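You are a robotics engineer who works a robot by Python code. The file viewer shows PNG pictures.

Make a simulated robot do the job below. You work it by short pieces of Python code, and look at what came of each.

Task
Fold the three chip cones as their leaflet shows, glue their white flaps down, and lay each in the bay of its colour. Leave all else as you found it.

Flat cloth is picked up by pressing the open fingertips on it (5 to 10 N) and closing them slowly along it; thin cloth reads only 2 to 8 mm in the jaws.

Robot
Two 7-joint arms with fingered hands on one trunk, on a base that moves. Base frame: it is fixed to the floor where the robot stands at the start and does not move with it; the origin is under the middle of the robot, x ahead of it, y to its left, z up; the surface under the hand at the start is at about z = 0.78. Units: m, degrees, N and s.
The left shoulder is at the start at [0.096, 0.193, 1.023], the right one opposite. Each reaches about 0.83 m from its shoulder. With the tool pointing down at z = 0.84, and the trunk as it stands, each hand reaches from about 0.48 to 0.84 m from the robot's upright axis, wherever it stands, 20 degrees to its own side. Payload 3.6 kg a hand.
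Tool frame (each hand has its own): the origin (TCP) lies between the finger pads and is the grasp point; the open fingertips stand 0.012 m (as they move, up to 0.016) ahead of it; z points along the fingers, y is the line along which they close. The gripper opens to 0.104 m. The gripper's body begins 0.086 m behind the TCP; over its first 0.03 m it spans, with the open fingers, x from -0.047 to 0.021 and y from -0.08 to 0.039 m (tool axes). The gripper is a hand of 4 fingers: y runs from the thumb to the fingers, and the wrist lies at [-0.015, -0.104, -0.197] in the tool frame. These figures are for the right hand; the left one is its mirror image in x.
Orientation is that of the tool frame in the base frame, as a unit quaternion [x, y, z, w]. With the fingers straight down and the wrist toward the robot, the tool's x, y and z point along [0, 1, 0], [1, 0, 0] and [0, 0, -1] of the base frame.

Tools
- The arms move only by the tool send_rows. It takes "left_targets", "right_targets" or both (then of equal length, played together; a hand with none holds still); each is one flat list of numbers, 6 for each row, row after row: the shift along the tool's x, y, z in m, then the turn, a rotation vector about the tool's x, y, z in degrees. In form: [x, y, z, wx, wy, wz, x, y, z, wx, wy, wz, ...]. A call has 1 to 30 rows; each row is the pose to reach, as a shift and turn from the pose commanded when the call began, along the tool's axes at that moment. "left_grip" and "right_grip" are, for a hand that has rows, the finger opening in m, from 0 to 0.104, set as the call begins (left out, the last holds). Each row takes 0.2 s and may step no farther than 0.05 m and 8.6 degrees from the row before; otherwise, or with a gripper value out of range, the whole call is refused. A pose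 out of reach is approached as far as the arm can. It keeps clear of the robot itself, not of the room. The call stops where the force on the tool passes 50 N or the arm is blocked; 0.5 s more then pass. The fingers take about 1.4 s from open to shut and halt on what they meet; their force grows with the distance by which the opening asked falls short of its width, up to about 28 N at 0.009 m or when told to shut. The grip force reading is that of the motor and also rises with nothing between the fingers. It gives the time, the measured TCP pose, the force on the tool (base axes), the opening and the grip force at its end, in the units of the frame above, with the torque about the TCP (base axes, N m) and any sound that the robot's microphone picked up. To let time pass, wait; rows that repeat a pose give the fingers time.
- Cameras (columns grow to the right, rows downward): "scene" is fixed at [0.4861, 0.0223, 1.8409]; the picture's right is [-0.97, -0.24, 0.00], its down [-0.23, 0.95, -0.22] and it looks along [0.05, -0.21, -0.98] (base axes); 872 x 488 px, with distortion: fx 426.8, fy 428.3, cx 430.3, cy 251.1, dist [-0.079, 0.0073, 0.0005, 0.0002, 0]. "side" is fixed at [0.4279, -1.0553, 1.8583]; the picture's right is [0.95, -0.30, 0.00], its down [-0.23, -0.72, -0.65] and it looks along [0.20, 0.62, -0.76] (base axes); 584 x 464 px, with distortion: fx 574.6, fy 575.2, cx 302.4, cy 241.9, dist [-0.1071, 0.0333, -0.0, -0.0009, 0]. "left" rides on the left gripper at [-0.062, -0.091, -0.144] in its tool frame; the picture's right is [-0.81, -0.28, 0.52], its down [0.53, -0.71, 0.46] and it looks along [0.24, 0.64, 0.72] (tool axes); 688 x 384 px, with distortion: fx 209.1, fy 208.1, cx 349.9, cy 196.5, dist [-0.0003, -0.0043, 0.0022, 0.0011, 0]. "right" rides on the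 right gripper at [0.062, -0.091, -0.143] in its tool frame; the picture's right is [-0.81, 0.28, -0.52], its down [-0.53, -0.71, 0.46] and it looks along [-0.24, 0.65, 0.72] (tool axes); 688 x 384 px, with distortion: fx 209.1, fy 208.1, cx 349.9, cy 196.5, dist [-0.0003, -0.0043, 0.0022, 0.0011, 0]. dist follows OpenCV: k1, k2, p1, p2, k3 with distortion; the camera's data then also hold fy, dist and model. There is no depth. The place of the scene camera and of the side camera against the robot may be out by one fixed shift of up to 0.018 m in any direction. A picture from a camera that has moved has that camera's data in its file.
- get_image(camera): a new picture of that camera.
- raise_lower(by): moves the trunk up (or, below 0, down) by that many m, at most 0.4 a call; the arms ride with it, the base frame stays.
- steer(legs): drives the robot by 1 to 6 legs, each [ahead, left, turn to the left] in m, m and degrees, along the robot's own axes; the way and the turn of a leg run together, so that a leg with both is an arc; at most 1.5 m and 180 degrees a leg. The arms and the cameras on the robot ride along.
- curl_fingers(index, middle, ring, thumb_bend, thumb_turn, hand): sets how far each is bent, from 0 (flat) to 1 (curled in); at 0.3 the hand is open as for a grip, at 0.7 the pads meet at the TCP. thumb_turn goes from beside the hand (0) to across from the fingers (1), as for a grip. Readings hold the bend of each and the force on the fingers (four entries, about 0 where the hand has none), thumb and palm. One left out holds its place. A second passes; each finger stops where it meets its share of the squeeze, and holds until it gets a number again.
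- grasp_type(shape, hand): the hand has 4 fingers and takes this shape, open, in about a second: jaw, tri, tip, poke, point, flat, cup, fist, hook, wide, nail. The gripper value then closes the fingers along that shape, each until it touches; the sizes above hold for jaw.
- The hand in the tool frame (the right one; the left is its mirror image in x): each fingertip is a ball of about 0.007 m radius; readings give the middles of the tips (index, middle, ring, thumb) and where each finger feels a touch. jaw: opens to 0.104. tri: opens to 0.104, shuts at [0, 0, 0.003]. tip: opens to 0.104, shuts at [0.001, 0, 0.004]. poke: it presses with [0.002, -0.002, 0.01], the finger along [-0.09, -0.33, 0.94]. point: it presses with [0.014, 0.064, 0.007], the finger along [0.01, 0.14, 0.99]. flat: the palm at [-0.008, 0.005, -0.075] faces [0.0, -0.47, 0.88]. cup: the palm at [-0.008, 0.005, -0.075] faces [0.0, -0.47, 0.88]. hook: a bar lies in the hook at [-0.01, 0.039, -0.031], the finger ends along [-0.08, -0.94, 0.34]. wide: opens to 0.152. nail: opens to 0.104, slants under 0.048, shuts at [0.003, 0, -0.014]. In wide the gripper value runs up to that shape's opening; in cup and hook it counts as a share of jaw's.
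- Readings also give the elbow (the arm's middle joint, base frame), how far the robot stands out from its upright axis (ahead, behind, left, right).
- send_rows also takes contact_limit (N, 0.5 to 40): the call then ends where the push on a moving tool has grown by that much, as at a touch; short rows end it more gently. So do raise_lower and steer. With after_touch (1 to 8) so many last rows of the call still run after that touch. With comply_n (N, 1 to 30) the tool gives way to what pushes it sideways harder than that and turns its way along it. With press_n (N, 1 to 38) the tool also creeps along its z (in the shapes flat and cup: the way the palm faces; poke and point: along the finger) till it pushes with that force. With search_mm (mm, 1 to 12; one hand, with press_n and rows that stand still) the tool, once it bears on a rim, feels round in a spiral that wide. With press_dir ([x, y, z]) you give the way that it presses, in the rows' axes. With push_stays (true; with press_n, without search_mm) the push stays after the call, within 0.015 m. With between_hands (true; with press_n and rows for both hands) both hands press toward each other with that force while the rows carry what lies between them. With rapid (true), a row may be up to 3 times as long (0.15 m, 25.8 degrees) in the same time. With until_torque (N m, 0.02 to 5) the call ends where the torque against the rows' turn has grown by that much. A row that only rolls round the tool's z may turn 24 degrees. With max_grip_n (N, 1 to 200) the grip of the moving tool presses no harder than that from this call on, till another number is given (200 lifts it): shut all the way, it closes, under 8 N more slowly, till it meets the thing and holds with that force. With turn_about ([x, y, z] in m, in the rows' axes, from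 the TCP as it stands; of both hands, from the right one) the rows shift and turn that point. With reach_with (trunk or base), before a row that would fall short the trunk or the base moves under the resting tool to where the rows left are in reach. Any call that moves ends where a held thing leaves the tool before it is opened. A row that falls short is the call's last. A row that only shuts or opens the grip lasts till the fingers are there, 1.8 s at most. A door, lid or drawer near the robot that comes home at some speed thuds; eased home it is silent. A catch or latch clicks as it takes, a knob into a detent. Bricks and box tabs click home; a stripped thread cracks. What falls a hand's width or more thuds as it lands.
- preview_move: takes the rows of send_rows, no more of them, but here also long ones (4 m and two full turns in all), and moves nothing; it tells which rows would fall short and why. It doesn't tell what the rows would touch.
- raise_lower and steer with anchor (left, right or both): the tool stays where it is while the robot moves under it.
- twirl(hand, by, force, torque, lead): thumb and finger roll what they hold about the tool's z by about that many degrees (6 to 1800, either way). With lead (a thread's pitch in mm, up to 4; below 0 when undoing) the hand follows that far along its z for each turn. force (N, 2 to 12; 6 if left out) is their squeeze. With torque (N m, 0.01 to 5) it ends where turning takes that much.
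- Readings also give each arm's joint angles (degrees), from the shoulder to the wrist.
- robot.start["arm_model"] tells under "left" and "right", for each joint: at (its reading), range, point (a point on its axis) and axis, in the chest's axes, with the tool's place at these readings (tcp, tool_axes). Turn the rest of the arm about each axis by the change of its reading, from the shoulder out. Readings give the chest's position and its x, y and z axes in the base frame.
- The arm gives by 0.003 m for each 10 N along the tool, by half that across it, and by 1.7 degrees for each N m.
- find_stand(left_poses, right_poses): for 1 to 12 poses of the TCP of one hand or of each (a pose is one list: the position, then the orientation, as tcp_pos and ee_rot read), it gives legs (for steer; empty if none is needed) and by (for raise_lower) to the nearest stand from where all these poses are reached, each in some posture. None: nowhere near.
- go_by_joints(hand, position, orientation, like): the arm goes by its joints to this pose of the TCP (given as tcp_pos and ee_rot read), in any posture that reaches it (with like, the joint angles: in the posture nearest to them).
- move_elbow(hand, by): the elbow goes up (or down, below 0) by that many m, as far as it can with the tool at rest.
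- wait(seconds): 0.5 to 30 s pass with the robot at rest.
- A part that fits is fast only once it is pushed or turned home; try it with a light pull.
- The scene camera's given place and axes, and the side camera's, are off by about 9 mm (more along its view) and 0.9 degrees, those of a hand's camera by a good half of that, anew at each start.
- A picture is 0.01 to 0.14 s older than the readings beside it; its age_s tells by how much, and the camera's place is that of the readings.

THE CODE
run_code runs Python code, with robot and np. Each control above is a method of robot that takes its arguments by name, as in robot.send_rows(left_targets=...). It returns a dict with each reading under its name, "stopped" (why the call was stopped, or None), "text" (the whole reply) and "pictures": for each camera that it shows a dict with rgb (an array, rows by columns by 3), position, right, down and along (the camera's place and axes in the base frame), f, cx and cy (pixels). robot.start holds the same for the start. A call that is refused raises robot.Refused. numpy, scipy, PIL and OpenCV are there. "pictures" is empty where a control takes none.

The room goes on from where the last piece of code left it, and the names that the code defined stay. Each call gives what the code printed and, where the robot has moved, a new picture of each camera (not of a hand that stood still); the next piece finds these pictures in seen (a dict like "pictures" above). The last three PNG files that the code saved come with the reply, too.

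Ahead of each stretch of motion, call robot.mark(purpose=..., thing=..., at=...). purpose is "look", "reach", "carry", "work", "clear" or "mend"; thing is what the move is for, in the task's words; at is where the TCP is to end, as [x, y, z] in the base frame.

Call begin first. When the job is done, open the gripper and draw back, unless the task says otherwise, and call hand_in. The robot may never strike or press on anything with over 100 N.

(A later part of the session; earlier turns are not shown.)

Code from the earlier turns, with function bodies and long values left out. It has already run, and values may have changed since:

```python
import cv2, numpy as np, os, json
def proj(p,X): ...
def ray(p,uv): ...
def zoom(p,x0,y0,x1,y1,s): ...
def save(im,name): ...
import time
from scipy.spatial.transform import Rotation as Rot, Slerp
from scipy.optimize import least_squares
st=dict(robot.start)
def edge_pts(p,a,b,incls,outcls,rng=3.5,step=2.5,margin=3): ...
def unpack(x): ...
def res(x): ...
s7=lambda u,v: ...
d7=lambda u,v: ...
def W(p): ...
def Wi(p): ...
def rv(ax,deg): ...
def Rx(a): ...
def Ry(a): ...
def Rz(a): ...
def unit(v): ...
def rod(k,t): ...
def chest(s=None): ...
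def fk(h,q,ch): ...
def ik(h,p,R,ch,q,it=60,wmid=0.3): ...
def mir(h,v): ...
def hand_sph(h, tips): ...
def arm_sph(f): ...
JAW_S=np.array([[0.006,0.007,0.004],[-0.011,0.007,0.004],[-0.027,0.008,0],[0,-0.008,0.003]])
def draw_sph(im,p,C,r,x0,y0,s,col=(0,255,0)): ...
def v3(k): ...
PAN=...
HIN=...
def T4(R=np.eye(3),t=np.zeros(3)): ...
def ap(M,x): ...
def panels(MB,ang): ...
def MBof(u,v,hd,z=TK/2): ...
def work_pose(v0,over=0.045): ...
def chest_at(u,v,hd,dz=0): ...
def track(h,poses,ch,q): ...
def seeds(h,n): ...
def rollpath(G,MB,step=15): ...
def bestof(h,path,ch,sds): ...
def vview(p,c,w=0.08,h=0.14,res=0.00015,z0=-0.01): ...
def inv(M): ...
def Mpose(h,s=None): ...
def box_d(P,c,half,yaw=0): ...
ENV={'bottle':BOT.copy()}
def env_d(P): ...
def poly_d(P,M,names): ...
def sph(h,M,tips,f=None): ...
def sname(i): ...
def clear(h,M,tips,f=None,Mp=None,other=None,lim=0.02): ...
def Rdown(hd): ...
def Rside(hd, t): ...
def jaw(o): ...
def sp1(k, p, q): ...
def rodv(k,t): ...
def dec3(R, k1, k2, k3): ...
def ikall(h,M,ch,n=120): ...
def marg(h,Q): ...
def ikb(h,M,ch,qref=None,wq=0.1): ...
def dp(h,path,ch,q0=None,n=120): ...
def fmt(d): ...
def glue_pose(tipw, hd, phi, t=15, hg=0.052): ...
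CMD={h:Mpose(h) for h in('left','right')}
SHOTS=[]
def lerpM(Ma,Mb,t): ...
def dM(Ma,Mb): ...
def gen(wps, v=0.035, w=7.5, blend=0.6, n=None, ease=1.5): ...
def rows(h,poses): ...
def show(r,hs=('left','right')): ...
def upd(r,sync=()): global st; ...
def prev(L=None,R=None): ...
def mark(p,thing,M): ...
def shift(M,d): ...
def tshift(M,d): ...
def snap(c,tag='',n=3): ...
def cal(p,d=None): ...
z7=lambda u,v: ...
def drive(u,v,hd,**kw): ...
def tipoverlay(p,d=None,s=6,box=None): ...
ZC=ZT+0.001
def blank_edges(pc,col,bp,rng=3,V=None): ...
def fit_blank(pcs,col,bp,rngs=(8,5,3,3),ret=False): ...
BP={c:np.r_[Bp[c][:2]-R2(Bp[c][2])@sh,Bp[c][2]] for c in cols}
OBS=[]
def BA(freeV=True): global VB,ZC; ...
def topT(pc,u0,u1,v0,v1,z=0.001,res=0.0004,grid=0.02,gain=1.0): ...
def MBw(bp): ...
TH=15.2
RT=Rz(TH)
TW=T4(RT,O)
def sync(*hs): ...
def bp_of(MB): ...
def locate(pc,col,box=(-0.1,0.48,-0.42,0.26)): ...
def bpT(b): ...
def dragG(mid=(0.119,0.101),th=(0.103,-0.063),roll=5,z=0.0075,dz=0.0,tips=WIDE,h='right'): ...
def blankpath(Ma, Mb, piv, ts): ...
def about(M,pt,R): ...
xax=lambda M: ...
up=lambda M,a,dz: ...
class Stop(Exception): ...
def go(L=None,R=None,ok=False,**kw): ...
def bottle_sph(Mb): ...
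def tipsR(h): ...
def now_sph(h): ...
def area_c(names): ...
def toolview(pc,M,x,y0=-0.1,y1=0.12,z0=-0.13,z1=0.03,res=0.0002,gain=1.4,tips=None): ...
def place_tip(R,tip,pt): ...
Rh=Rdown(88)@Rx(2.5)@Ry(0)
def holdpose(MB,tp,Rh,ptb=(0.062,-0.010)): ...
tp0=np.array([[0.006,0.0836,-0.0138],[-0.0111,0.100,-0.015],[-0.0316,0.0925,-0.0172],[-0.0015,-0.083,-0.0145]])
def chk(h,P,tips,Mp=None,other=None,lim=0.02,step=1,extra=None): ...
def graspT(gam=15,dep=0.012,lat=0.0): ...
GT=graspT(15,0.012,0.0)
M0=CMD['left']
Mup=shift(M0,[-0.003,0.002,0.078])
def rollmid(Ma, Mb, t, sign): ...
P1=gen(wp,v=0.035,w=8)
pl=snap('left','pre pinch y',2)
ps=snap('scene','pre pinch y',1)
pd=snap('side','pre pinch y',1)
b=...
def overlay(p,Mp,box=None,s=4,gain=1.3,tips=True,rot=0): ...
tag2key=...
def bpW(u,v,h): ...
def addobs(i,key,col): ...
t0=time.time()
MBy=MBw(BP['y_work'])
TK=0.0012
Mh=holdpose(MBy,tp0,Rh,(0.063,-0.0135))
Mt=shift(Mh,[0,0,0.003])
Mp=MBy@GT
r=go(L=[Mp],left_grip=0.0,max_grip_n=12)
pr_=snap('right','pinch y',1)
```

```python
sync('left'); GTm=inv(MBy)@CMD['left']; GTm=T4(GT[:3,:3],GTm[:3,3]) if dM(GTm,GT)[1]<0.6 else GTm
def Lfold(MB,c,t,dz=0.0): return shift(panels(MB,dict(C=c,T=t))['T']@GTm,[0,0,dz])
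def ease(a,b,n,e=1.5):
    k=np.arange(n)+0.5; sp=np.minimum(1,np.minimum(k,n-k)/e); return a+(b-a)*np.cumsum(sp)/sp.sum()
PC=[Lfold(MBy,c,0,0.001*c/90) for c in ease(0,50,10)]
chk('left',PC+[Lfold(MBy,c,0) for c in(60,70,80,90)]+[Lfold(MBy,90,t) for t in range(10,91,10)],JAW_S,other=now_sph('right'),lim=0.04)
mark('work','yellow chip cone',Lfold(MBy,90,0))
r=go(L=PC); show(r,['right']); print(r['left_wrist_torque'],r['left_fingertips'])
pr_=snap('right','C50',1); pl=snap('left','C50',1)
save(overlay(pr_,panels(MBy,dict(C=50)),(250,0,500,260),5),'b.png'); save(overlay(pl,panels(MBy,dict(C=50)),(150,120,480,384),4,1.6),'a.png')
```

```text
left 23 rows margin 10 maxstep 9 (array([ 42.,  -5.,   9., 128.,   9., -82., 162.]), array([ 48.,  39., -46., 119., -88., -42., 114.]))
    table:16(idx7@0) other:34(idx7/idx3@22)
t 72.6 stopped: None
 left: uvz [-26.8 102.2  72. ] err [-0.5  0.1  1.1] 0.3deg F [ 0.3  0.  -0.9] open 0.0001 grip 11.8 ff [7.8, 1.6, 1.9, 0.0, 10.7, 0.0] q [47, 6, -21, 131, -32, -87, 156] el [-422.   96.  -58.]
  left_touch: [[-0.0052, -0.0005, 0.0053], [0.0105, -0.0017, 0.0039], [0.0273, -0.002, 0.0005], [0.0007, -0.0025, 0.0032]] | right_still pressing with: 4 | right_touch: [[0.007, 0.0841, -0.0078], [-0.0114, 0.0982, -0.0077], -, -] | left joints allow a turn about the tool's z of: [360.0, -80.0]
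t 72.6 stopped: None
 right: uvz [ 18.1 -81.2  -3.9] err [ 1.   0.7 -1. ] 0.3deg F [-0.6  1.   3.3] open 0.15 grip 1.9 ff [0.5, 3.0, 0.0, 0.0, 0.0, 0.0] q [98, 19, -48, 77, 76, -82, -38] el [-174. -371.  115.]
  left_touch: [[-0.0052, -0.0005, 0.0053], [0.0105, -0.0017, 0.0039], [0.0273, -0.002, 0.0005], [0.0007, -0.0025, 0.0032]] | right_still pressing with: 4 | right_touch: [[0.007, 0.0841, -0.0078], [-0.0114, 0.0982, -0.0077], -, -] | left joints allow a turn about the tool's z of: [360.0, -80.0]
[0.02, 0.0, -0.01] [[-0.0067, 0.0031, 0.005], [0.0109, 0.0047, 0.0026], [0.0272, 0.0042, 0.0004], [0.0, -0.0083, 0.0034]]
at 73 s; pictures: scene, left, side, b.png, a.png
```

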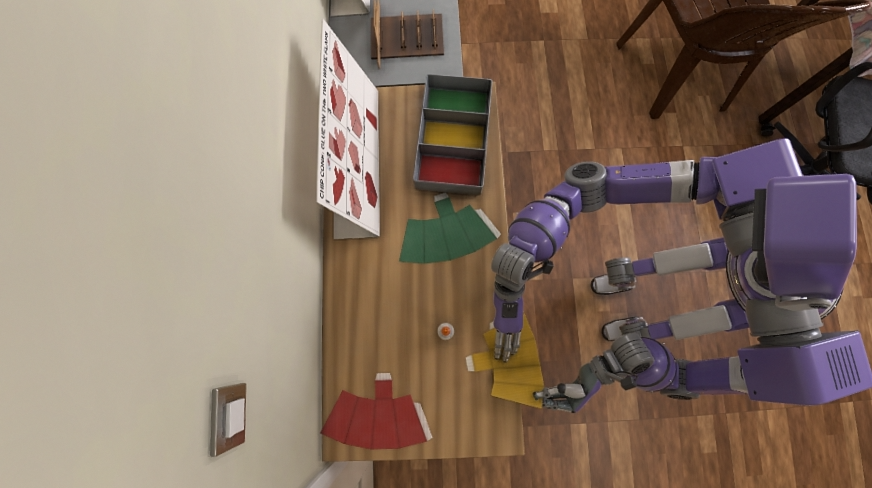

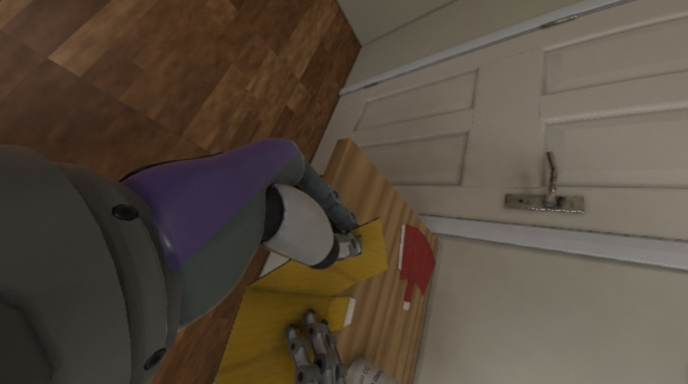

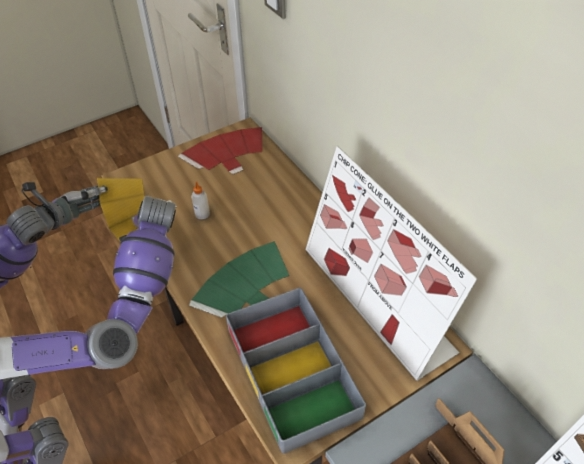

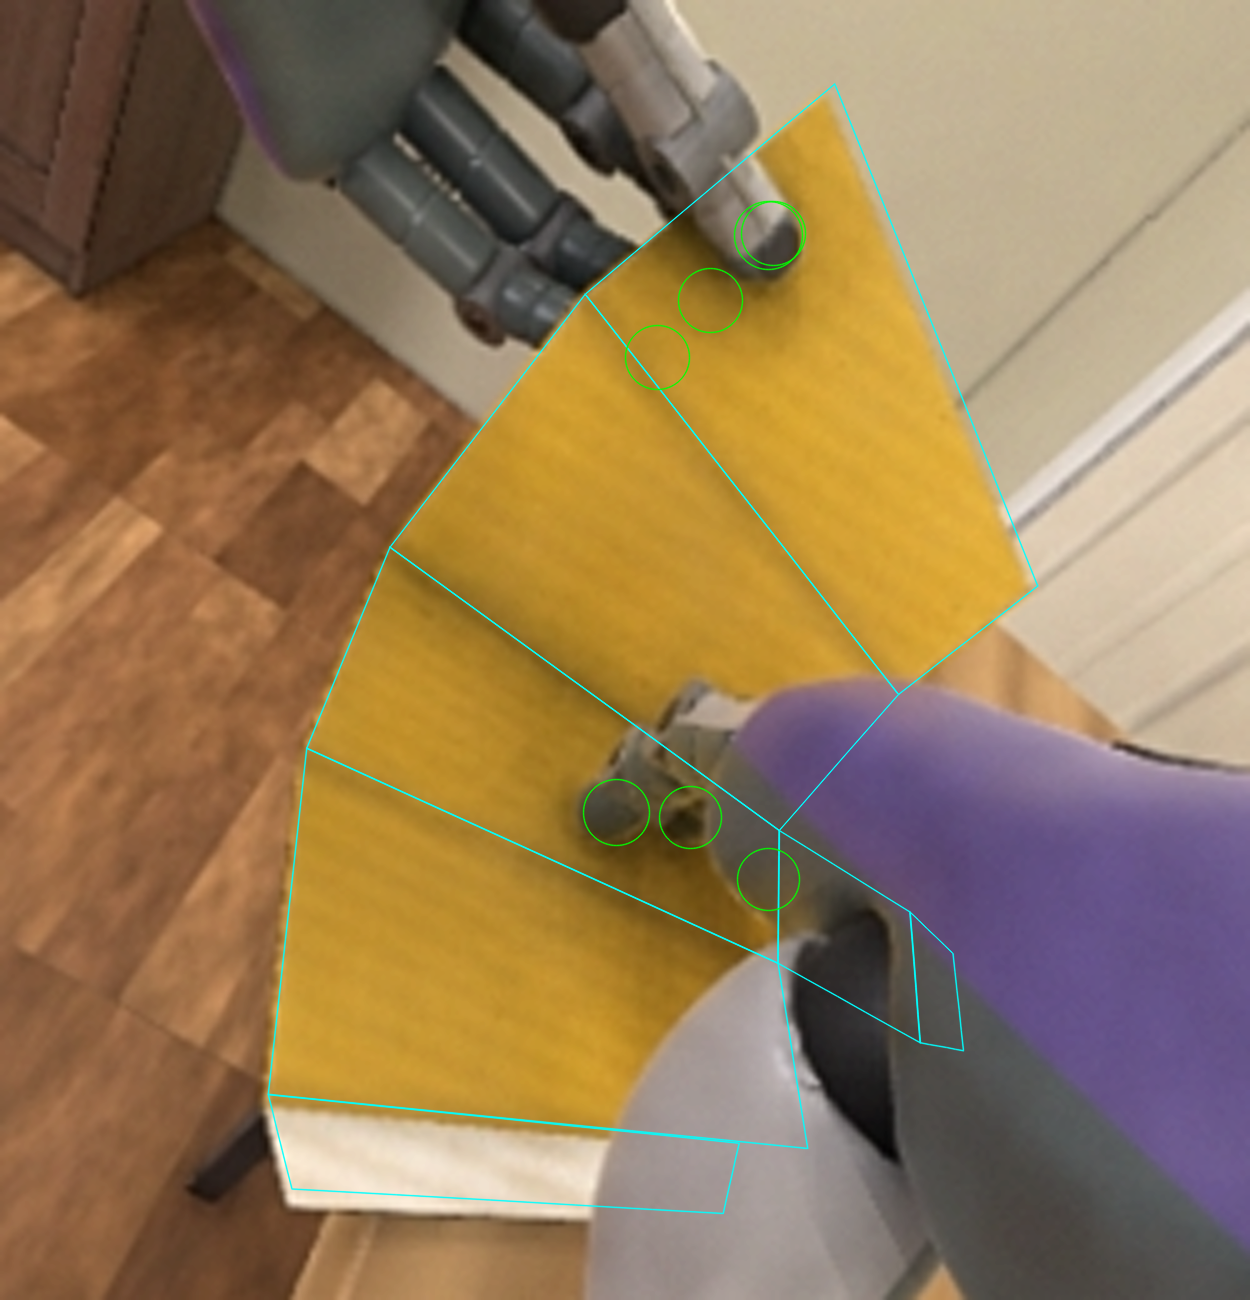

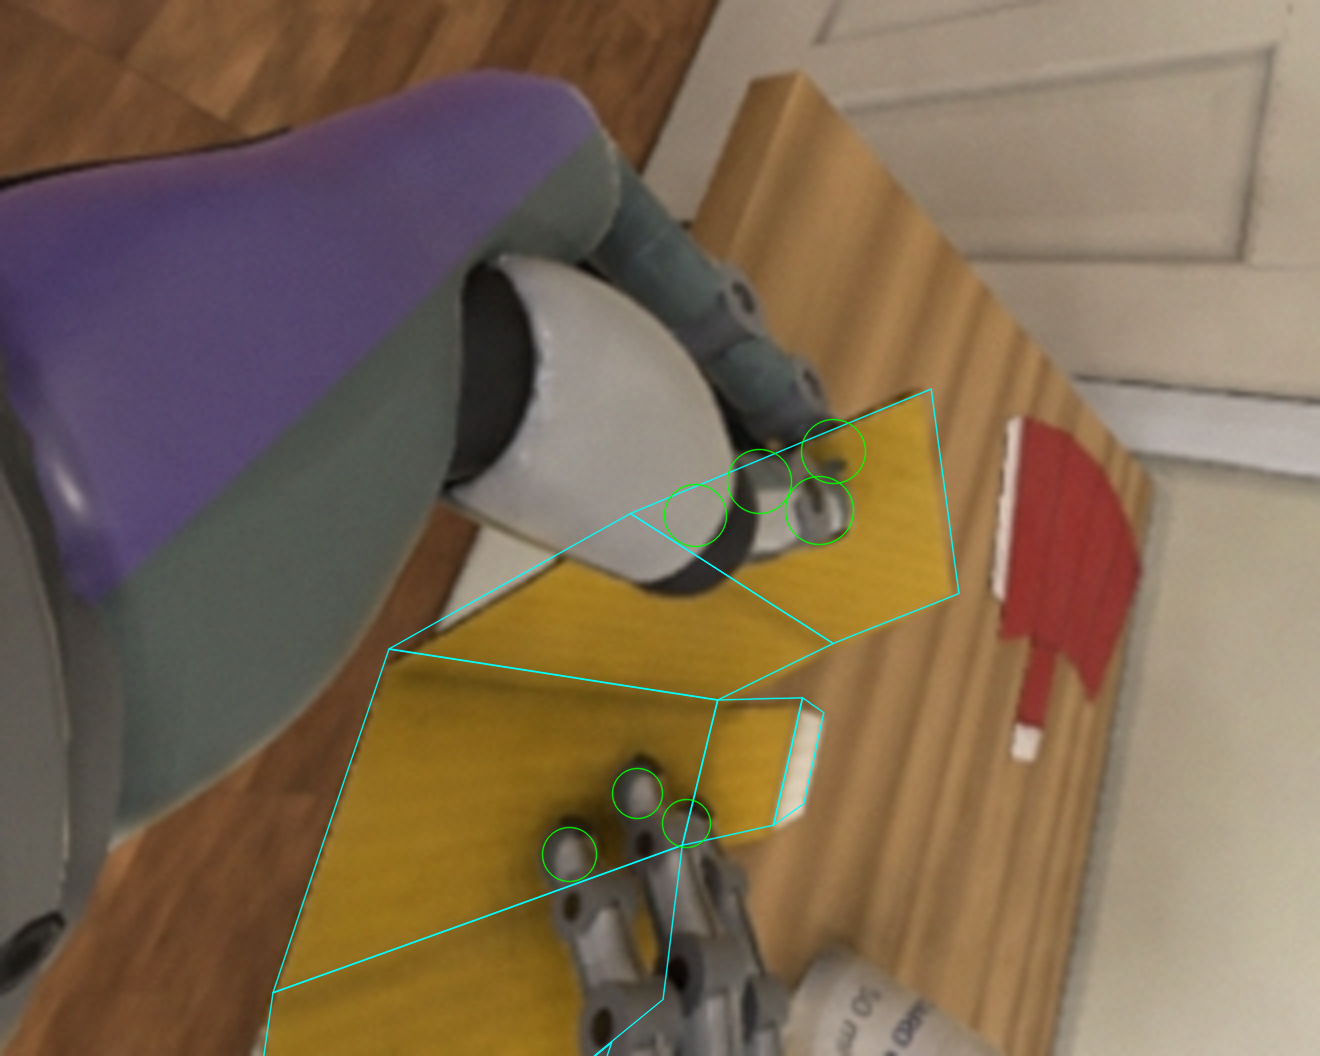

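```python
PC=[Lfold(MBy,c,0,0.001*c/90) for c in ease(50,90,8)]+[Lfold(MBy,90,t,0.001) for t in ease(0,68,12)]
mark('work','yellow chip cone',PC[-1])
r=go(L=PC); show(r,['right']); print(r['left_wrist_torque'],r['left_fingertips'])
pr_=snap('right','T68',1); pl=snap('left','T68',1)
Mx=panels(MBy,dict(C=90,T=68))
save(overlay(pr_,Mx,(250,0,500,260),5),'b.png'); save(overlay(pl,Mx,(150,120,480,384),4,1.6),'a.png')
```

```text
t 77.1 stopped: None
 left: uvz [-30.1  13.5  77.6] err [-1.3  0.1  1.2] 0.2deg F [ 0.1 -0.1  4. ] open 0.0001 grip 11.5 ff [8.0, 2.4, 4.1, 0.0, 11.0, 0.0] q [57, 38, -58, 118, -80, -64, 123] el [-419.  240.    3.]
  left_touch: [[-0.0071, -0.0005, 0.0039], [0.0096, -0.0002, 0.0025], [0.0277, -0.002, 0.0006], [-0.0001, -0.0019, 0.0024]] | right_still pressing with: 4 | right_touch: [-, [-0.0105, 0.1013, -0.0077], -, -] | left joints allow a turn about the tool's z of: [100.0, -150.0]
t 77.1 stopped: None
 right: uvz [ 18.  -81.4  -3.9] err [ 0.9  0.4 -1. ] 0.2deg F [-0.2  0.6  3.7] open 0.1504 grip 1.5 ff [0.1, 3.3, 0.1, 0.0, 0.0, 0.0] q [98, 19, -48, 77, 76, -82, -38] el [-174. -371.  115.]
  left_touch: [[-0.0071, -0.0005, 0.0039], [0.0096, -0.0002, 0.0025], [0.0277, -0.002, 0.0006], [-0.0001, -0.0019, 0.0024]] | right_still pressing with: 4 | right_touch: [-, [-0.0105, 0.1013, -0.0077], -, -] | left joints allow a turn about the tool's z of: [100.0, -150.0]
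[0.07, 0.02, 0.0] [[-0.0069, 0.0035, 0.0041], [0.0101, 0.0051, 0.0027], [0.0277, 0.0042, 0.0006], [0.0004, -0.0071, 0.0036]]
at 77 s; pictures: scene, left, side, b.png, a.png
```

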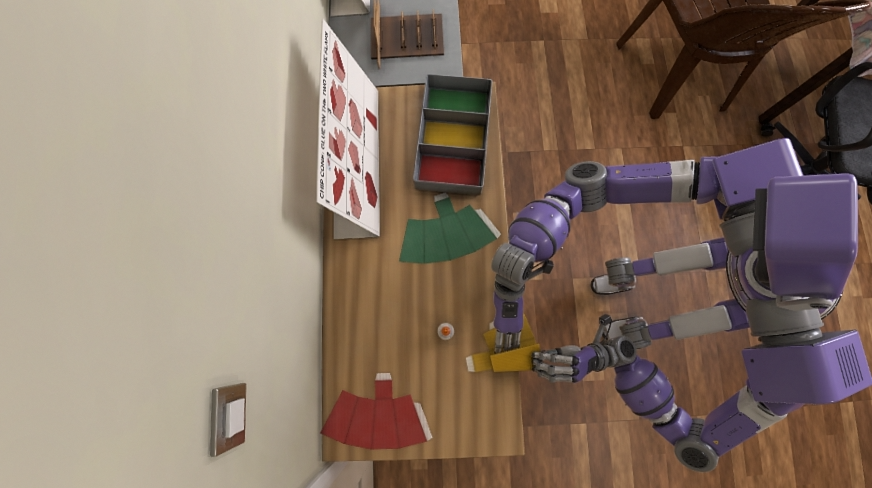

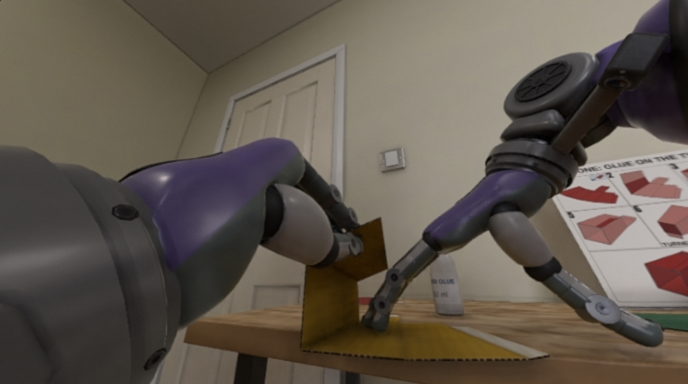

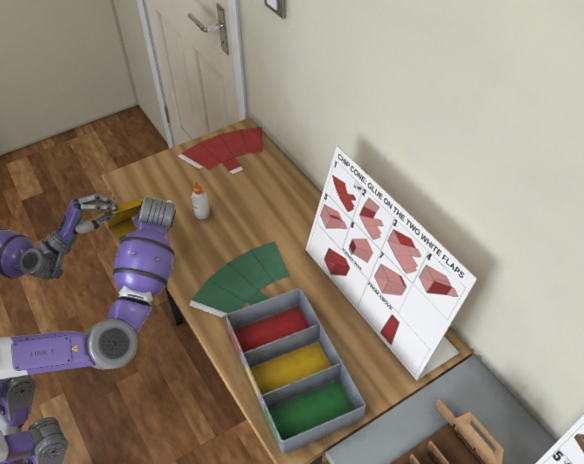

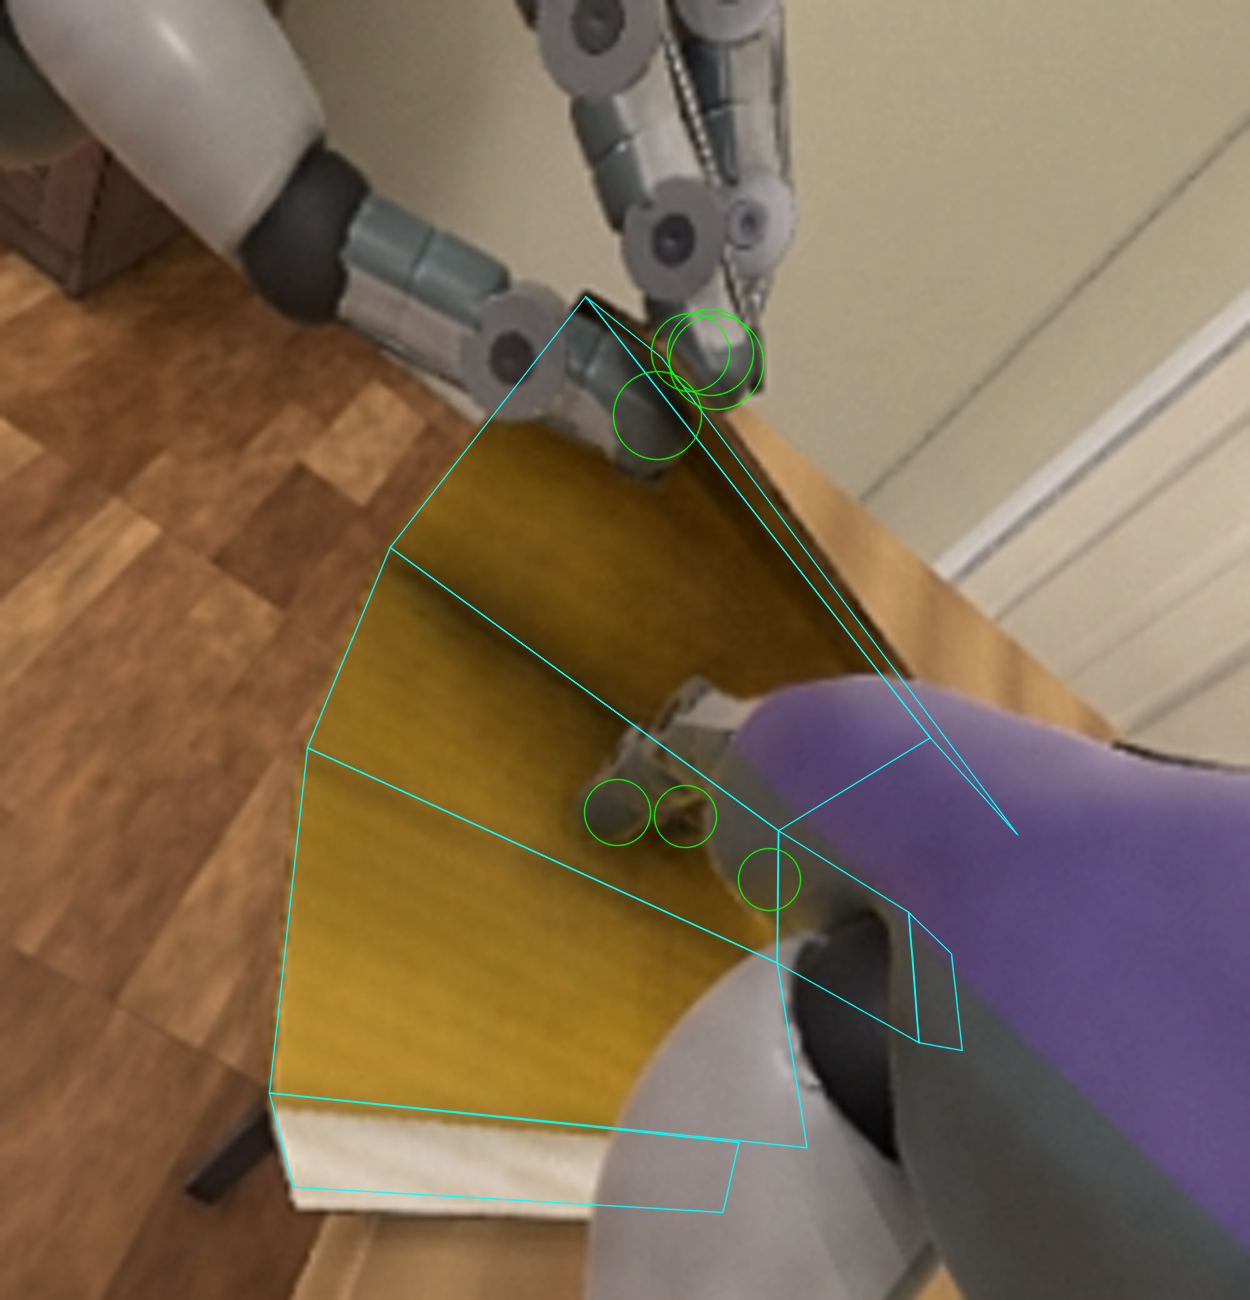

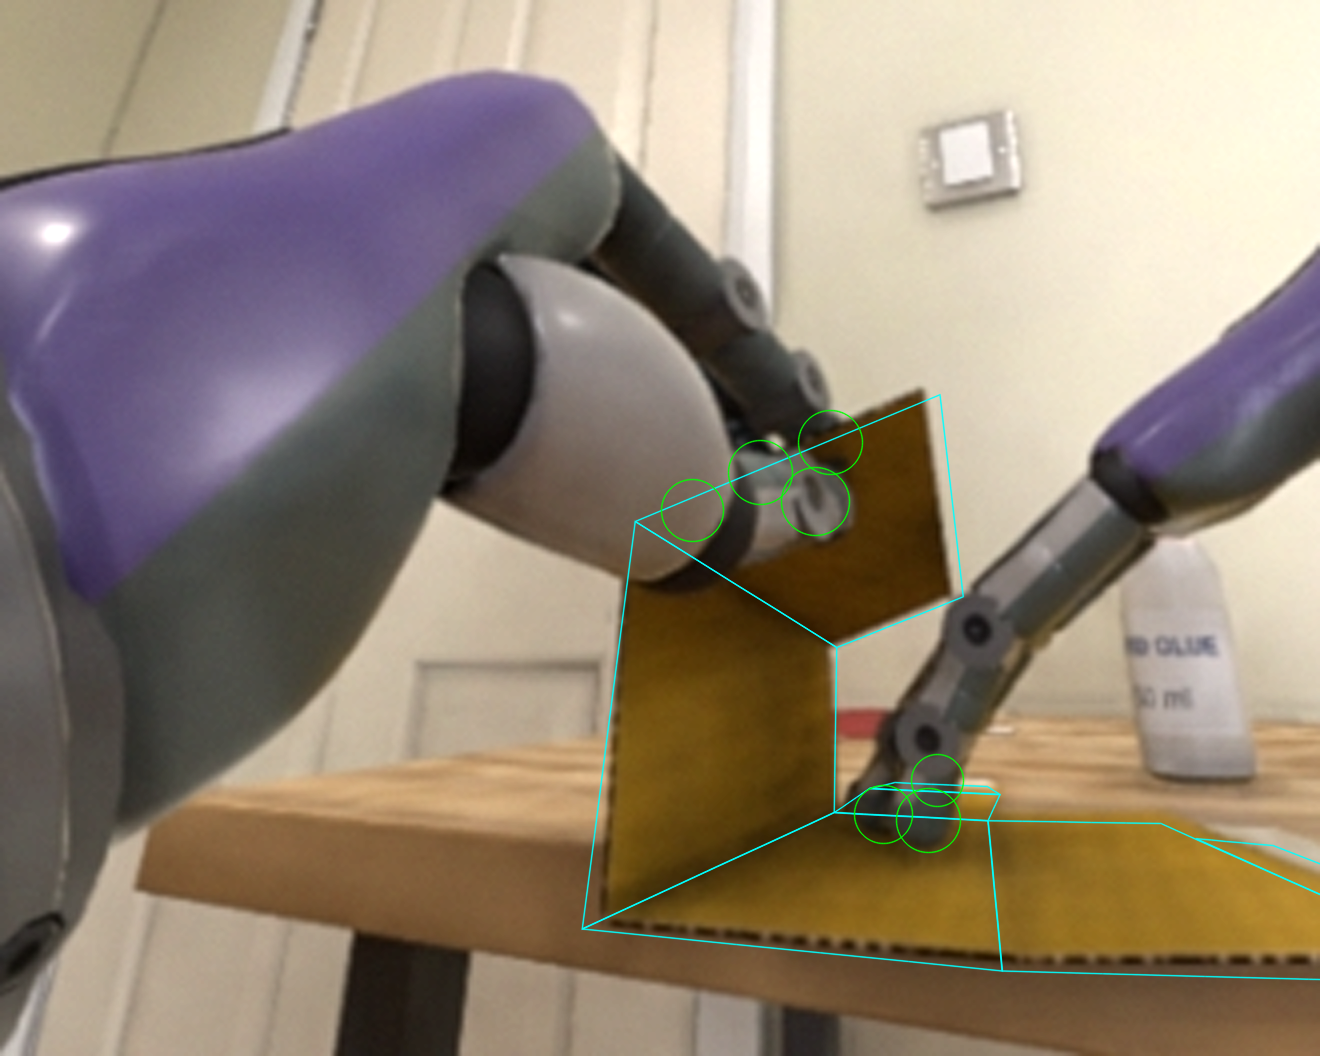

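```python
NOTC=['wood','o','white','red','green','yellow']
EDG=[(k,PAN[k][i],PAN[k][(i+1)%4]) for k in PAN for i in range(4)]
def occl(pc,X,hs):
    C=np.vstack([h[0] for h in hs]); r=np.concatenate([h[1] for h in hs]); o=pc['position']; d=X-o; L_=np.linalg.norm(d,axis=1); d/=L_[:,None]
    keep=np.linalg.norm(C-o,axis=1)>0.03; C=C[keep]; r=r[keep]
    t=np.clip((C-o)@d.T,0,L_[None]); dist=np.linalg.norm((C-o)[:,None]-t[...,None]*d[None],axis=2)
    return (dist<r[:,None]+0.004).any(0)
def state_M(x): # u,v,heading,z,pitch,roll,C,T,A,F,E,G  (m, deg)
    MB=TW@T4(Rz(x[2])@Ry(x[4])@Rx(x[5]),[x[0],x[1],x[3]]); return panels(MB,dict(zip('CTAFEG',x[6:])))
def fit3(ps,col,x0,sig,pts=(),rngs=(6,4,3),verbose=True):
    x=np.array(x0,float); x0=x.copy(); sig=np.array(sig,float); pcs=[cal(p) for p in ps]; hs=[now_sph('left'),now_sph('right')]
    for g in rngs:
        Mx=state_M(x); E=[]
        for pc in pcs:
            for k,a,b in EDG:
                Xa,Xb=ap(Mx[k],v3(a)),ap(Mx[k],v3(b)); hinge=any({a,b}=={h[1],h[2]} for h in HIN.values()) or {a,b}=={'M0','F2'}
                if hinge and k in 'B': continue
                cin=['white',col] if k in 'FG' else [col]
                for t0,t1 in((0,.34),(.33,.67),(.66,1)):
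                    P_,Q_=Xa+t0*(Xb-Xa),Xa+t1*(Xb-Xa)
                    if occl(pc,np.array([P_,(P_+Q_)/2,Q_]),hs).any(): continue
                    uv=edge_pts(pc,P_,Q_,cin,[c for c in NOTC if c not in cin],rng=g,margin=1.5,step=2.5)
                    if len(uv): E.append((pc,k,a,b,ray(pc,uv)))
        def res(y):
            Mx=state_M(y); r=[d@unit(np.cross(ap(Mx[k],v3(a))-pc['position'],ap(Mx[k],v3(b))-pc['position']))*pc['f']/1.2 for pc,k,a,b,d in E]
            r+=[(proj(pcs[i],ap(Mx[k],v3(a)))[0]-uv)*2 for i,k,a,uv in pts]
            return np.concatenate(r+[(y-x0)/sig])
        s=least_squares(res,x,loss='cauchy' if g<5 else 'soft_l1',x_scale=sig,max_nfev=15); x=s.x
    if verbose: print('fit n',sum(len(e[4]) for e in E),'u,v,z mm',(x[[0,1,3]]*1e3).round(1),'hd,pitch,roll',x[[2,4,5]].round(1),dict(zip('CTAFEG',x[6:].round(1).tolist())))
    return x
bt=bpT(bp_of(MBy)); X=np.r_[bt[0]/1e3,bt[1]/1e3,bt[2],0.0005,0,0,90,68,0,0,0,0]
X=fit3([pl,pr_],'yellow',X,[.004,.004,2,.0007,.5,.5,4,4,1,1,1,1])
Mx=state_M(X); GTn=inv(Mx['T'])@Mpose('left'); print((inv(GTm)@GTn)[:3,3],np.degrees(Rot.from_matrix((inv(GTm)@GTn)[:3,:3]).as_rotvec()))
save(overlay(pl,Mx,(270,190,580,384),5,1.6),'a.png')
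def bot_in_R(t,hg): # bottle frame in the right tool frame for the side grasp
    return inv(T4(Rside(0,t),np.array([0,0,hg])-Rside(0,t)@[0,0,0.004]))@T4(RT)
def with_bottle(M,GBt):
    return bottle_sph(M@GBt)
def obj_clear(S_,Mp,other,lim=0.03):
    C,r=S_; out={k:((poly_d(C,Mp[k],PAN[k])-r).min()*1e3,'b') for k in 'BCT'}
    out['other']=((np.linalg.norm(C[:,None]-other[0][None],axis=2)-r[:,None]-other[1][None]).min()*1e3,'b'); return {k:v for k,v in out.items() if v[0]<lim*1e3}
BT=ENV['bottle'].copy()
for v0,hd in[(0.07,-25),(0.055,-22)]:
    MB2=MBof(-0.006,v0,hd,0.0005); M2=panels(MB2,dict(C=90,T=90)); ML=M2['T']@GTn; qL,mL=ikb('left',ML,chest(),np.array(st['left_joint angles'])); oL=sph('left',ML,JAW_S,fk('left',qL,chest()))
    print(v0,hd,'L',qL.round(),mL,fmt(clear('left',ML,JAW_S,fk('left',qL,chest()))),'G tip',Wi(ap(M2['G'],v3('G1'))).round(3))
    ENV['bottle']=BT
    for h_ in(45,60):
        M=T4(Rside(h_,15),BT+[0,0,0.05]); q,m=ikb('right',M,chest(),np.array(st['right_joint angles'])); print('  grasp',h_,q.round(),round(m),fmt(clear('right',M,jaw(0.07),fk('right',q,chest()),M2,oL,0.03)))
    ENV['bottle']=None
    for nm,pt in[('F',[0.06,-0.0915,0.002]),('G',[0.167,0,0.002])]:
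        for h_,phi in[(20,15),(20,28),(45,28),(70,28)]:
            M=glue_pose(ap(MB2,pt),h_,phi,15,0.05); q,m=ikb('right',M,chest(),np.array(st['right_joint angles']))
            print('  ',nm,h_,phi,None if q is None else (q.round(),round(m),fmt(clear('right',M,jaw(0.03),fk('right',q,chest()),M2,oL,0.03)),fmt(obj_clear(with_bottle(M,bot_in_R(15,0.05)),M2,oL))))
ENV['bottle']=BT
```

```text
fit n 351 u,v,z mm [-50.6   4.1   2.6] hd,pitch,roll [ 7.9  0.2 -0.2] {'C': 83.7, 'T': 75.2, 'A': 0.3, 'F': -20.1, 'E': 0.0, 'G': 0.0}
[-0.00309351 -0.00026977  0.00033225] [-0.30525845  0.40663869 -0.53709218]
0.07 -25 L [ 48.  24.  -6.  93. -38.  39.  78.] 47.08901037875373  G tip [ 0.146 -0.019  0.   ]
  grasp 45 [ 73.   3. -33.  83. -26. -48. 127.] 26 table:16(ring7) bottle:16(mid7)
  grasp 60 [ 71.   2. -21.  82.   2. -36.  93.] 25 table:16(ring7) bottle:16(mid7)
   F 20 15 (array([ 90.,  18., -82., 110., -29., -75., -18.]), 34, 'T:5(mid3) other:17(mid3/idx7)', '')
   F 20 28 (array([ 95.,  16., -78., 109.,  -9., -78., -25.]), 35, 'T:-3(mid3) other:11(mid2/idx7)', 'T:25(b)')
   F 45 28 (array([ 82.,  25., -60., 114.,  10., -49., -56.]), 30, 'T:2(mid4) other:15(ring4/idx6)', 'T:17(b)')
   F 70 28 (array([  87.,   34.,  -60.,  107.,   64.,  -29., -103.]), 37, 'T:11(mid7) other:24(ring7/idx7)', 'T:12(b) other:24(b)')
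   G 20 15 (array([ 97.,   7., -75.,  75., -26., -51., -14.]), 30, 'table:-4(cam) C:-12(palm) T:-12(palm) A:4(cam) F:-7(cam) other:16(fl2/idx7)', '')
   G 20 28 (array([103.,   5., -74.,  71.,  -3., -52., -28.]), 28, 'table:29(cam) C:-1(palm) T:-1(palm) F:28(cam) other:23(fl2/idx7)', '')
   G 45 28 (array([ 95.,  13., -61.,  76.,  27., -30., -71.]), 36, 'table:29(cam) C:-7(idx1) T:-8(palm)', '')
   G 70 28 (array([  90.,    8.,  -38.,   64.,   83.,  -45., -146.]), 26, 'table:29(cam) C:-5(idx3) T:-9(idx2)', 'C:27(b) T:27(b)')
0.055 -22 L [ 46.  22.  -7.  97. -40.  34.  77.] 44.6183238883379  G tip [ 0.151 -0.026  0.   ]
  grasp 45 [ 73.   3. -33.  83. -26. -48. 127.] 26 table:16(ring7) bottle:16(mid7)
  grasp 60 [ 71.   2. -21.  82.   2. -36.  93.] 25 table:16(ring7) bottle:16(mid7)
   F 20 15 (array([ 87.,  20., -78., 111., -29., -72., -20.]), 33, 'T:4(mid3) other:17(mid3/idx7)', '')
   F 20 28 (array([ 92.,  18., -74., 110.,  -9., -76., -28.]), 34, 'T:-3(mid3) other:11(mid1/idx7)', 'T:27(b)')
   F 45 28 (array([ 81.,  27., -58., 115.,  12., -48., -58.]), 29, 'T:0(mid4) other:13(ring4/idx7)', 'T:17(b)')
   F 70 28 (array([  84.,   35.,  -55.,  107.,   68.,  -32., -109.]), 37, 'T:10(mid7) other:24(ring7/idx7)', 'T:12(b) other:26(b)')
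   G 20 15 (array([ 97.,   8., -75.,  75., -26., -50., -14.]), 31, 'table:-6(cam) C:-9(palm) T:-12(palm) A:-2(cam) F:-8(cam) other:9(fl2/idx7)', '')
   G 20 28 (array([101.,   5., -71.,  71.,  -4., -52., -31.]), 28, 'table:29(cam) C:-1(palm) T:-1(palm) A:29(cam) F:28(cam) other:19(fl2/idx7)', '')
   G 45 28 (array([ 97.,  15., -63.,  76.,  28., -29., -69.]), 38, 'table:29(cam) C:-6(idx0) T:-8(palm)', '')
   G 70 28 (array([  92.,   10.,  -40.,   64.,   86.,  -44., -147.]), 25, 'table:29(cam) C:-8(idx3) T:-9(idx3)', 'C:28(b) T:28(b)')
at 77 s; pictures: a.png
```

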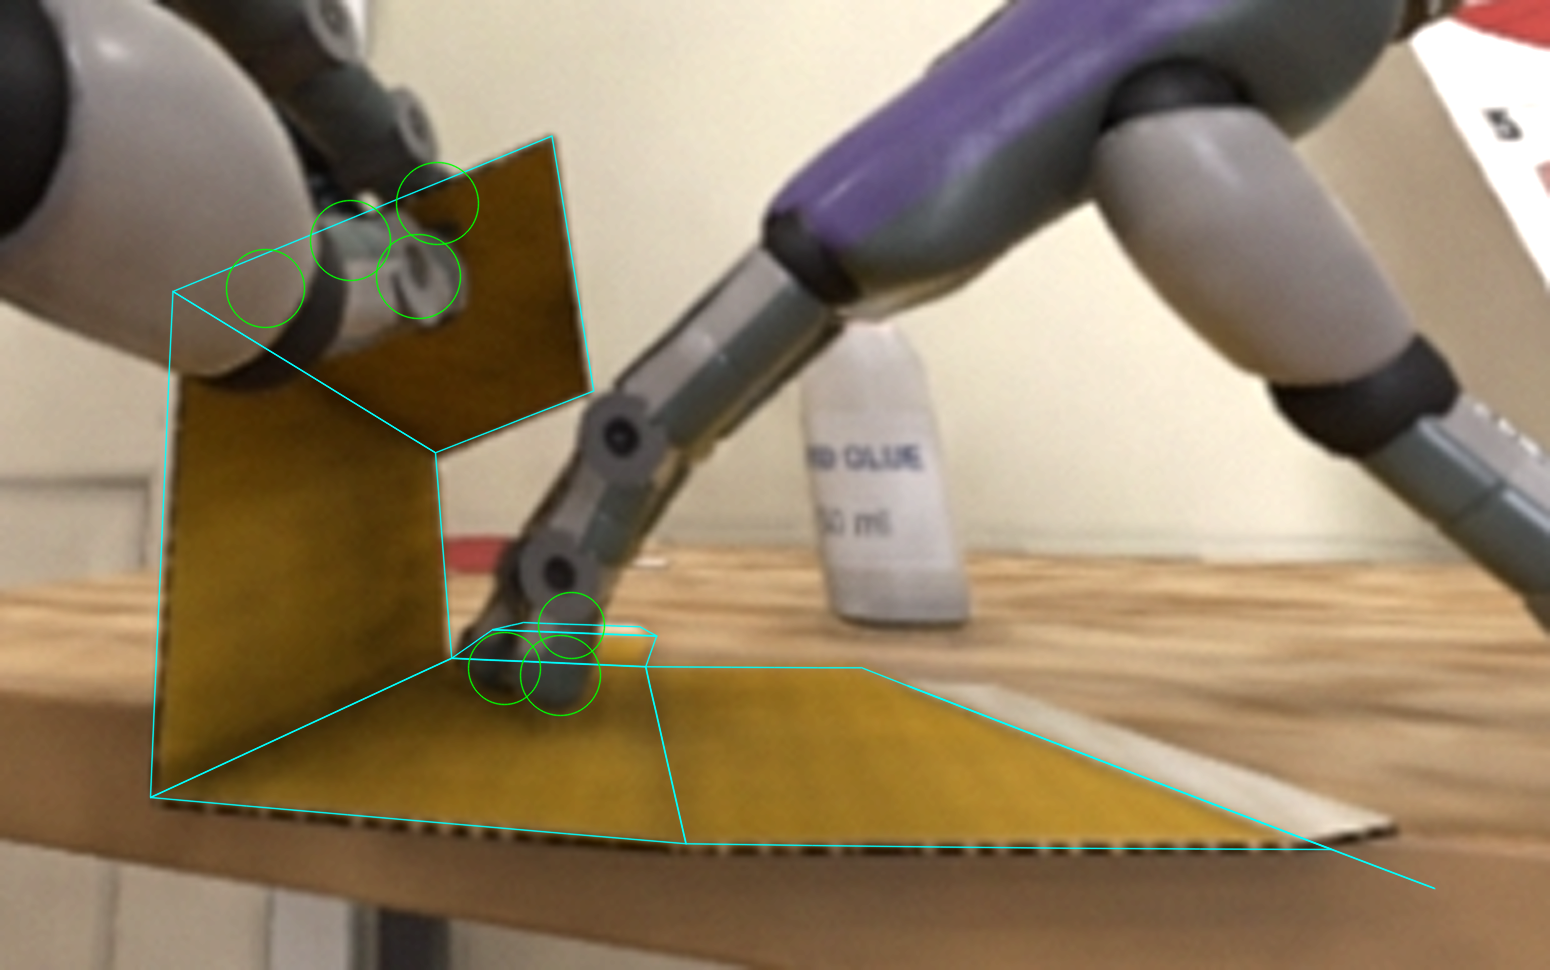

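```python
HG=0.046; TT=15
def glue_pose2(tipw,hd,phi,psi,t=TT,hg=HG):
    M=glue_pose(tipw,hd,phi,t,hg); return about(M,tipw,rv(RT@Rz(hd)@[1,0,0],psi))
GBr=bot_in_R(TT,HG); print(ap(GBr,[0,0,0.115]))
qRn=np.array(st['right_joint angles']); ENV['bottle']=None
def search(MB2,nm,pt,top=3):
    M2=panels(MB2,dict(C=90,T=90)); ML=M2['T']@GTn; oL=sph('left',ML,JAW_S); out=[]
    for h_ in range(20,131,15):
        for phi in(10,20,28):
            for psi in(-25,-15,0,15,25):
                M=glue_pose2(ap(MB2,pt),h_,phi,psi); til=np.degrees(np.arccos(-(M@GBr)[2,2]))
                if til>36: continue
                c=clear('right',M,jaw(0.03),None,M2,oL,0.03); c.update({k+'b':v for k,v in obj_clear(with_bottle(M,GBr),M2,oL).items()}); cm=min([v[0] for v in c.values()]+[30])
                if cm<8: continue
                q,m=ikb('right',M,chest(),qRn)
                if m>10: out.append((min(cm,22)-0.5*til+0.1*min(m,25),h_,phi,psi,round(til),q.round(),round(m),fmt(c)))
    out.sort(key=lambda x:-x[0])
    for o in out[:top]: print('  ',nm,o[1:])
for u0,v0,hd in[(-0.006,0.07,-25),(-0.016,0.05,-12),(-0.04,0.01,7)]:
    print(u0,v0,hd); MB2=MBof(u0,v0,hd,0.0005)
    for nm,pt in[('F',[0.06,-0.0915,0.002]),('G',[0.167,0,0.002])]: search(MB2,nm,pt,4)
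ENV['bottle']=BT
```

```text
[ 0.06664888  0.         -0.01385851]
-0.006 0.07 -25
   F (50, 10, 0, 10, array([ 59.,  21., -42., 115.,  11., -24., -78.]), 29, 'T:24(mid4)')
   F (65, 10, 0, 10, array([ 78.,  38., -61., 109.,  34.,  -5., -80.]), 35, 'T:29(idx7)')
   F (65, 10, -15, 18, array([ 76.,  37., -61., 111.,  22.,  -6., -85.]), 33, 'T:28(idx7) A:30(idx2)')
   F (35, 10, 15, 18, array([ 55.,  12., -39., 116., -15., -35., -51.]), 28, 'T:26(idx4)')
   G (80, 20, 15, 25, array([ 120.,   12., -108.,   39.,   16.,   48.,  -11.]), 35, 'table:12(cam) C:14(idx4) T:12(idx3)')
   G (65, 20, 15, 25, array([  87.,    6.,  -30.,   62.,   87.,  -42., -141.]), 29, 'table:12(cam) C:13(idx3) T:11(palm)')
   G (20, 28, 15, 31, array([ 96.,   7., -60.,  74.,  -1., -47., -29.]), 30, 'C:13(palm) T:13(palm)')
   G (20, 20, 15, 25, array([ 91.,   7., -60.,  77., -17., -45., -20.]), 30, 'table:12(cam) C:10(palm) T:10(palm) A:20(cam) F:12(cam)')
-0.016 0.05 -12
   F (65, 10, 0, 10, array([  80.,   40.,  -62.,  107.,   63.,   -3., -106.]), 37, 'T:26(mid4)')
   F (35, 10, 15, 18, array([ 55.,  13., -36., 114., -11., -33., -54.]), 30, 'T:22(idx3)')
   F (50, 10, 15, 18, array([ 61.,  23., -38., 112.,  24., -23., -73.]), 32, 'T:27(idx4)')
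   F (65, 10, 15, 18, array([ 88.,  42., -69., 104.,  58.,   2., -81.]), 40, '')
   G (20, 28, 15, 31, array([ 98.,   4., -63.,  70.,  -2., -46., -26.]), 27, 'C:17(palm) T:17(palm)')
   G (80, 20, 15, 25, array([ 120.,    8., -109.,   35.,   18.,   49.,  -10.]), 31, 'table:12(cam) C:13(idx3) T:11(palm)')
   G (20, 20, 15, 25, array([ 94.,   5., -62.,  73., -17., -45., -17.]), 28, 'table:12(cam) C:12(palm) T:11(palm) A:10(cam) F:12(cam) other:20(fl2/idx7)')
   G (65, 20, 15, 25, array([  89.,    4.,  -31.,   59.,   87.,  -41., -142.]), 27, 'table:12(cam) C:13(idx2) T:10(palm)')
-0.04 0.01 7
   F (65, 10, 15, 18, array([ 92.,  46., -75., 104.,  52.,   6., -71.]), 40, 'table:25(cam) T:26(idx4)')
   F (50, 10, 15, 18, array([ 61.,  27., -37., 112.,  29., -21., -75.]), 32, 'T:21(idx3)')
   F (65, 10, 0, 10, array([ 85.,  44., -67., 107.,  28.,   2., -67.]), 37, 'table:25(cam) T:15(mid3) other:27(mid4/idx7)')
   F (35, 10, 25, 27, array([ 53.,  13., -29., 115.,   1., -32., -56.]), 29, 'T:26(palm)')
   G (35, 28, 15, 31, array([ 94.,   8., -57.,  76.,  15., -36., -47.]), 31, 'C:18(palm) T:18(palm) other:26(fl1/idx5)')
   G (35, 20, 15, 25, array([ 85.,   5., -49.,  79.,   1., -32., -47.]), 28, 'table:12(cam) C:12(palm) T:11(palm) A:10(cam) F:16(cam) other:12(fl1/idx5)')
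   G (50, 28, 15, 31, array([ 98.,  12., -60.,  72.,  52., -26., -80.]), 35, 'C:14(palm) T:14(palm)')
   G (50, 20, 15, 25, array([ 91.,  13., -56.,  76.,  40., -19., -74.]), 36, 'table:12(cam) C:10(palm) T:10(palm) A:17(cam) F:11(cam)')
at 77 s; pictures: none, as the robot has not moved
```

```python
X[9]=0; X[8]=0
MB1=state_M(X)['B']; zfit=X[3]
MB1=MBof(X[0],X[1],X[2],zfit); MB2=MBof(-0.006,0.072,-25,zfit)
sync(); GR=inv(MB1)@CMD['right']; L0=CMD['left'].copy(); GL0=inv(MB1)@L0
GL1=inv(MB1)@shift(panels(MB1,dict(C=90,T=66))['T']@GTn,[0,0,0.0012])
print('left change in blank frame',(GL1[:3,3]-GL0[:3,3]).round(4),dM(GL0,GL1))
ts=ease(0,1,12,2); MBs=blankpath(MB1,MB2,np.array([0.08,0,0]),ts)
PL=[m@lerpM(GL0,GL1,min(1,(i+1)/6)) for i,m in enumerate(MBs)]; PR=[shift(m@GR,[0,0,0.0015*min(1,(i+1)/2)]) for i,m in enumerate(MBs)]
oR=[sph('right',M,tipsR('right')) for M in PR]
chk('left',PL,JAW_S,other=oR,lim=0.04); chk('right',PR,tipsR('right'),Mp=[panels(m,dict(C=90,T=66)) for m in MBs],lim=0.04); r=prev(L=PL,R=PR)
if 'every row is in reach' in r['text']:
    mark('carry','yellow chip cone',PL[-1])
    r=go(L=PL,R=PR,max_grip_n=18,ok=True)
    pr_=snap('right','slid',1); pl=snap('left','slid',1); ps=snap('scene','slid',1)
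    X=fit3([pl,pr_,ps],'yellow',[-0.006,0.072,-25,zfit,0,0,90,66,0,0,0,0],[.004,.004,2,.0007,.5,.5,4,4,.1,.01,.1,.01],rngs=(8,5,3))
    Mx=state_M(X); save(overlay(pl,Mx,(270,190,580,384),5,1.6),'a.png'); save(overlay(pr_,Mx,(250,0,500,260),5),'b.png')
```

```text
left change in blank frame [ 0.0001 -0.0064  0.0031] (np.float64(0.007150924128082783), np.float64(3.1111482040780323))
left 12 rows margin 20 maxstep 35 (array([ 54.,  36., -54., 119., -81., -60., 123.]), array([ 43.,  11.,   3., 102., -60.,  28., 112.]))
    other:35(th8/idx3@5)
right 12 rows margin 33 maxstep 5 (array([ 98.,  20., -49.,  78.,  76., -82., -36.]), array([ 97.,  18., -55.,  91.,  54., -77.,   9.]))
    table:-1(mid7@0) B:-4(mid7@0) C:14(mid7@0) T:22(idx2@1) A:9(idx7@0) E:7(ring7@0)
preview: left hand would fall short: row 10, 11, 12 (row 10: joint 7 at its end (1 is at the shoulder); short by 0.005 m and 2.0 degrees; another posture of the arm reaches the last pose; with reach_with the robot looks for a place from which the rows are in reach)
left fingertips at the last pose, as now bent (base frame): [[0.31, 0.06, 0.866], [0.314, 0.075, 0.859], [0.317, 0.091, 0.851], [0.308, 0.062, 0.853]]
right fingertips at the last pose, as now bent (base frame): [[0.345, 0.047, 0.786], [0.367, 0.057, 0.784], [0.385, 0.043, 0.79], [0.299, -0.111, 0.792]]
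at 77 s; pictures: scene, side
```

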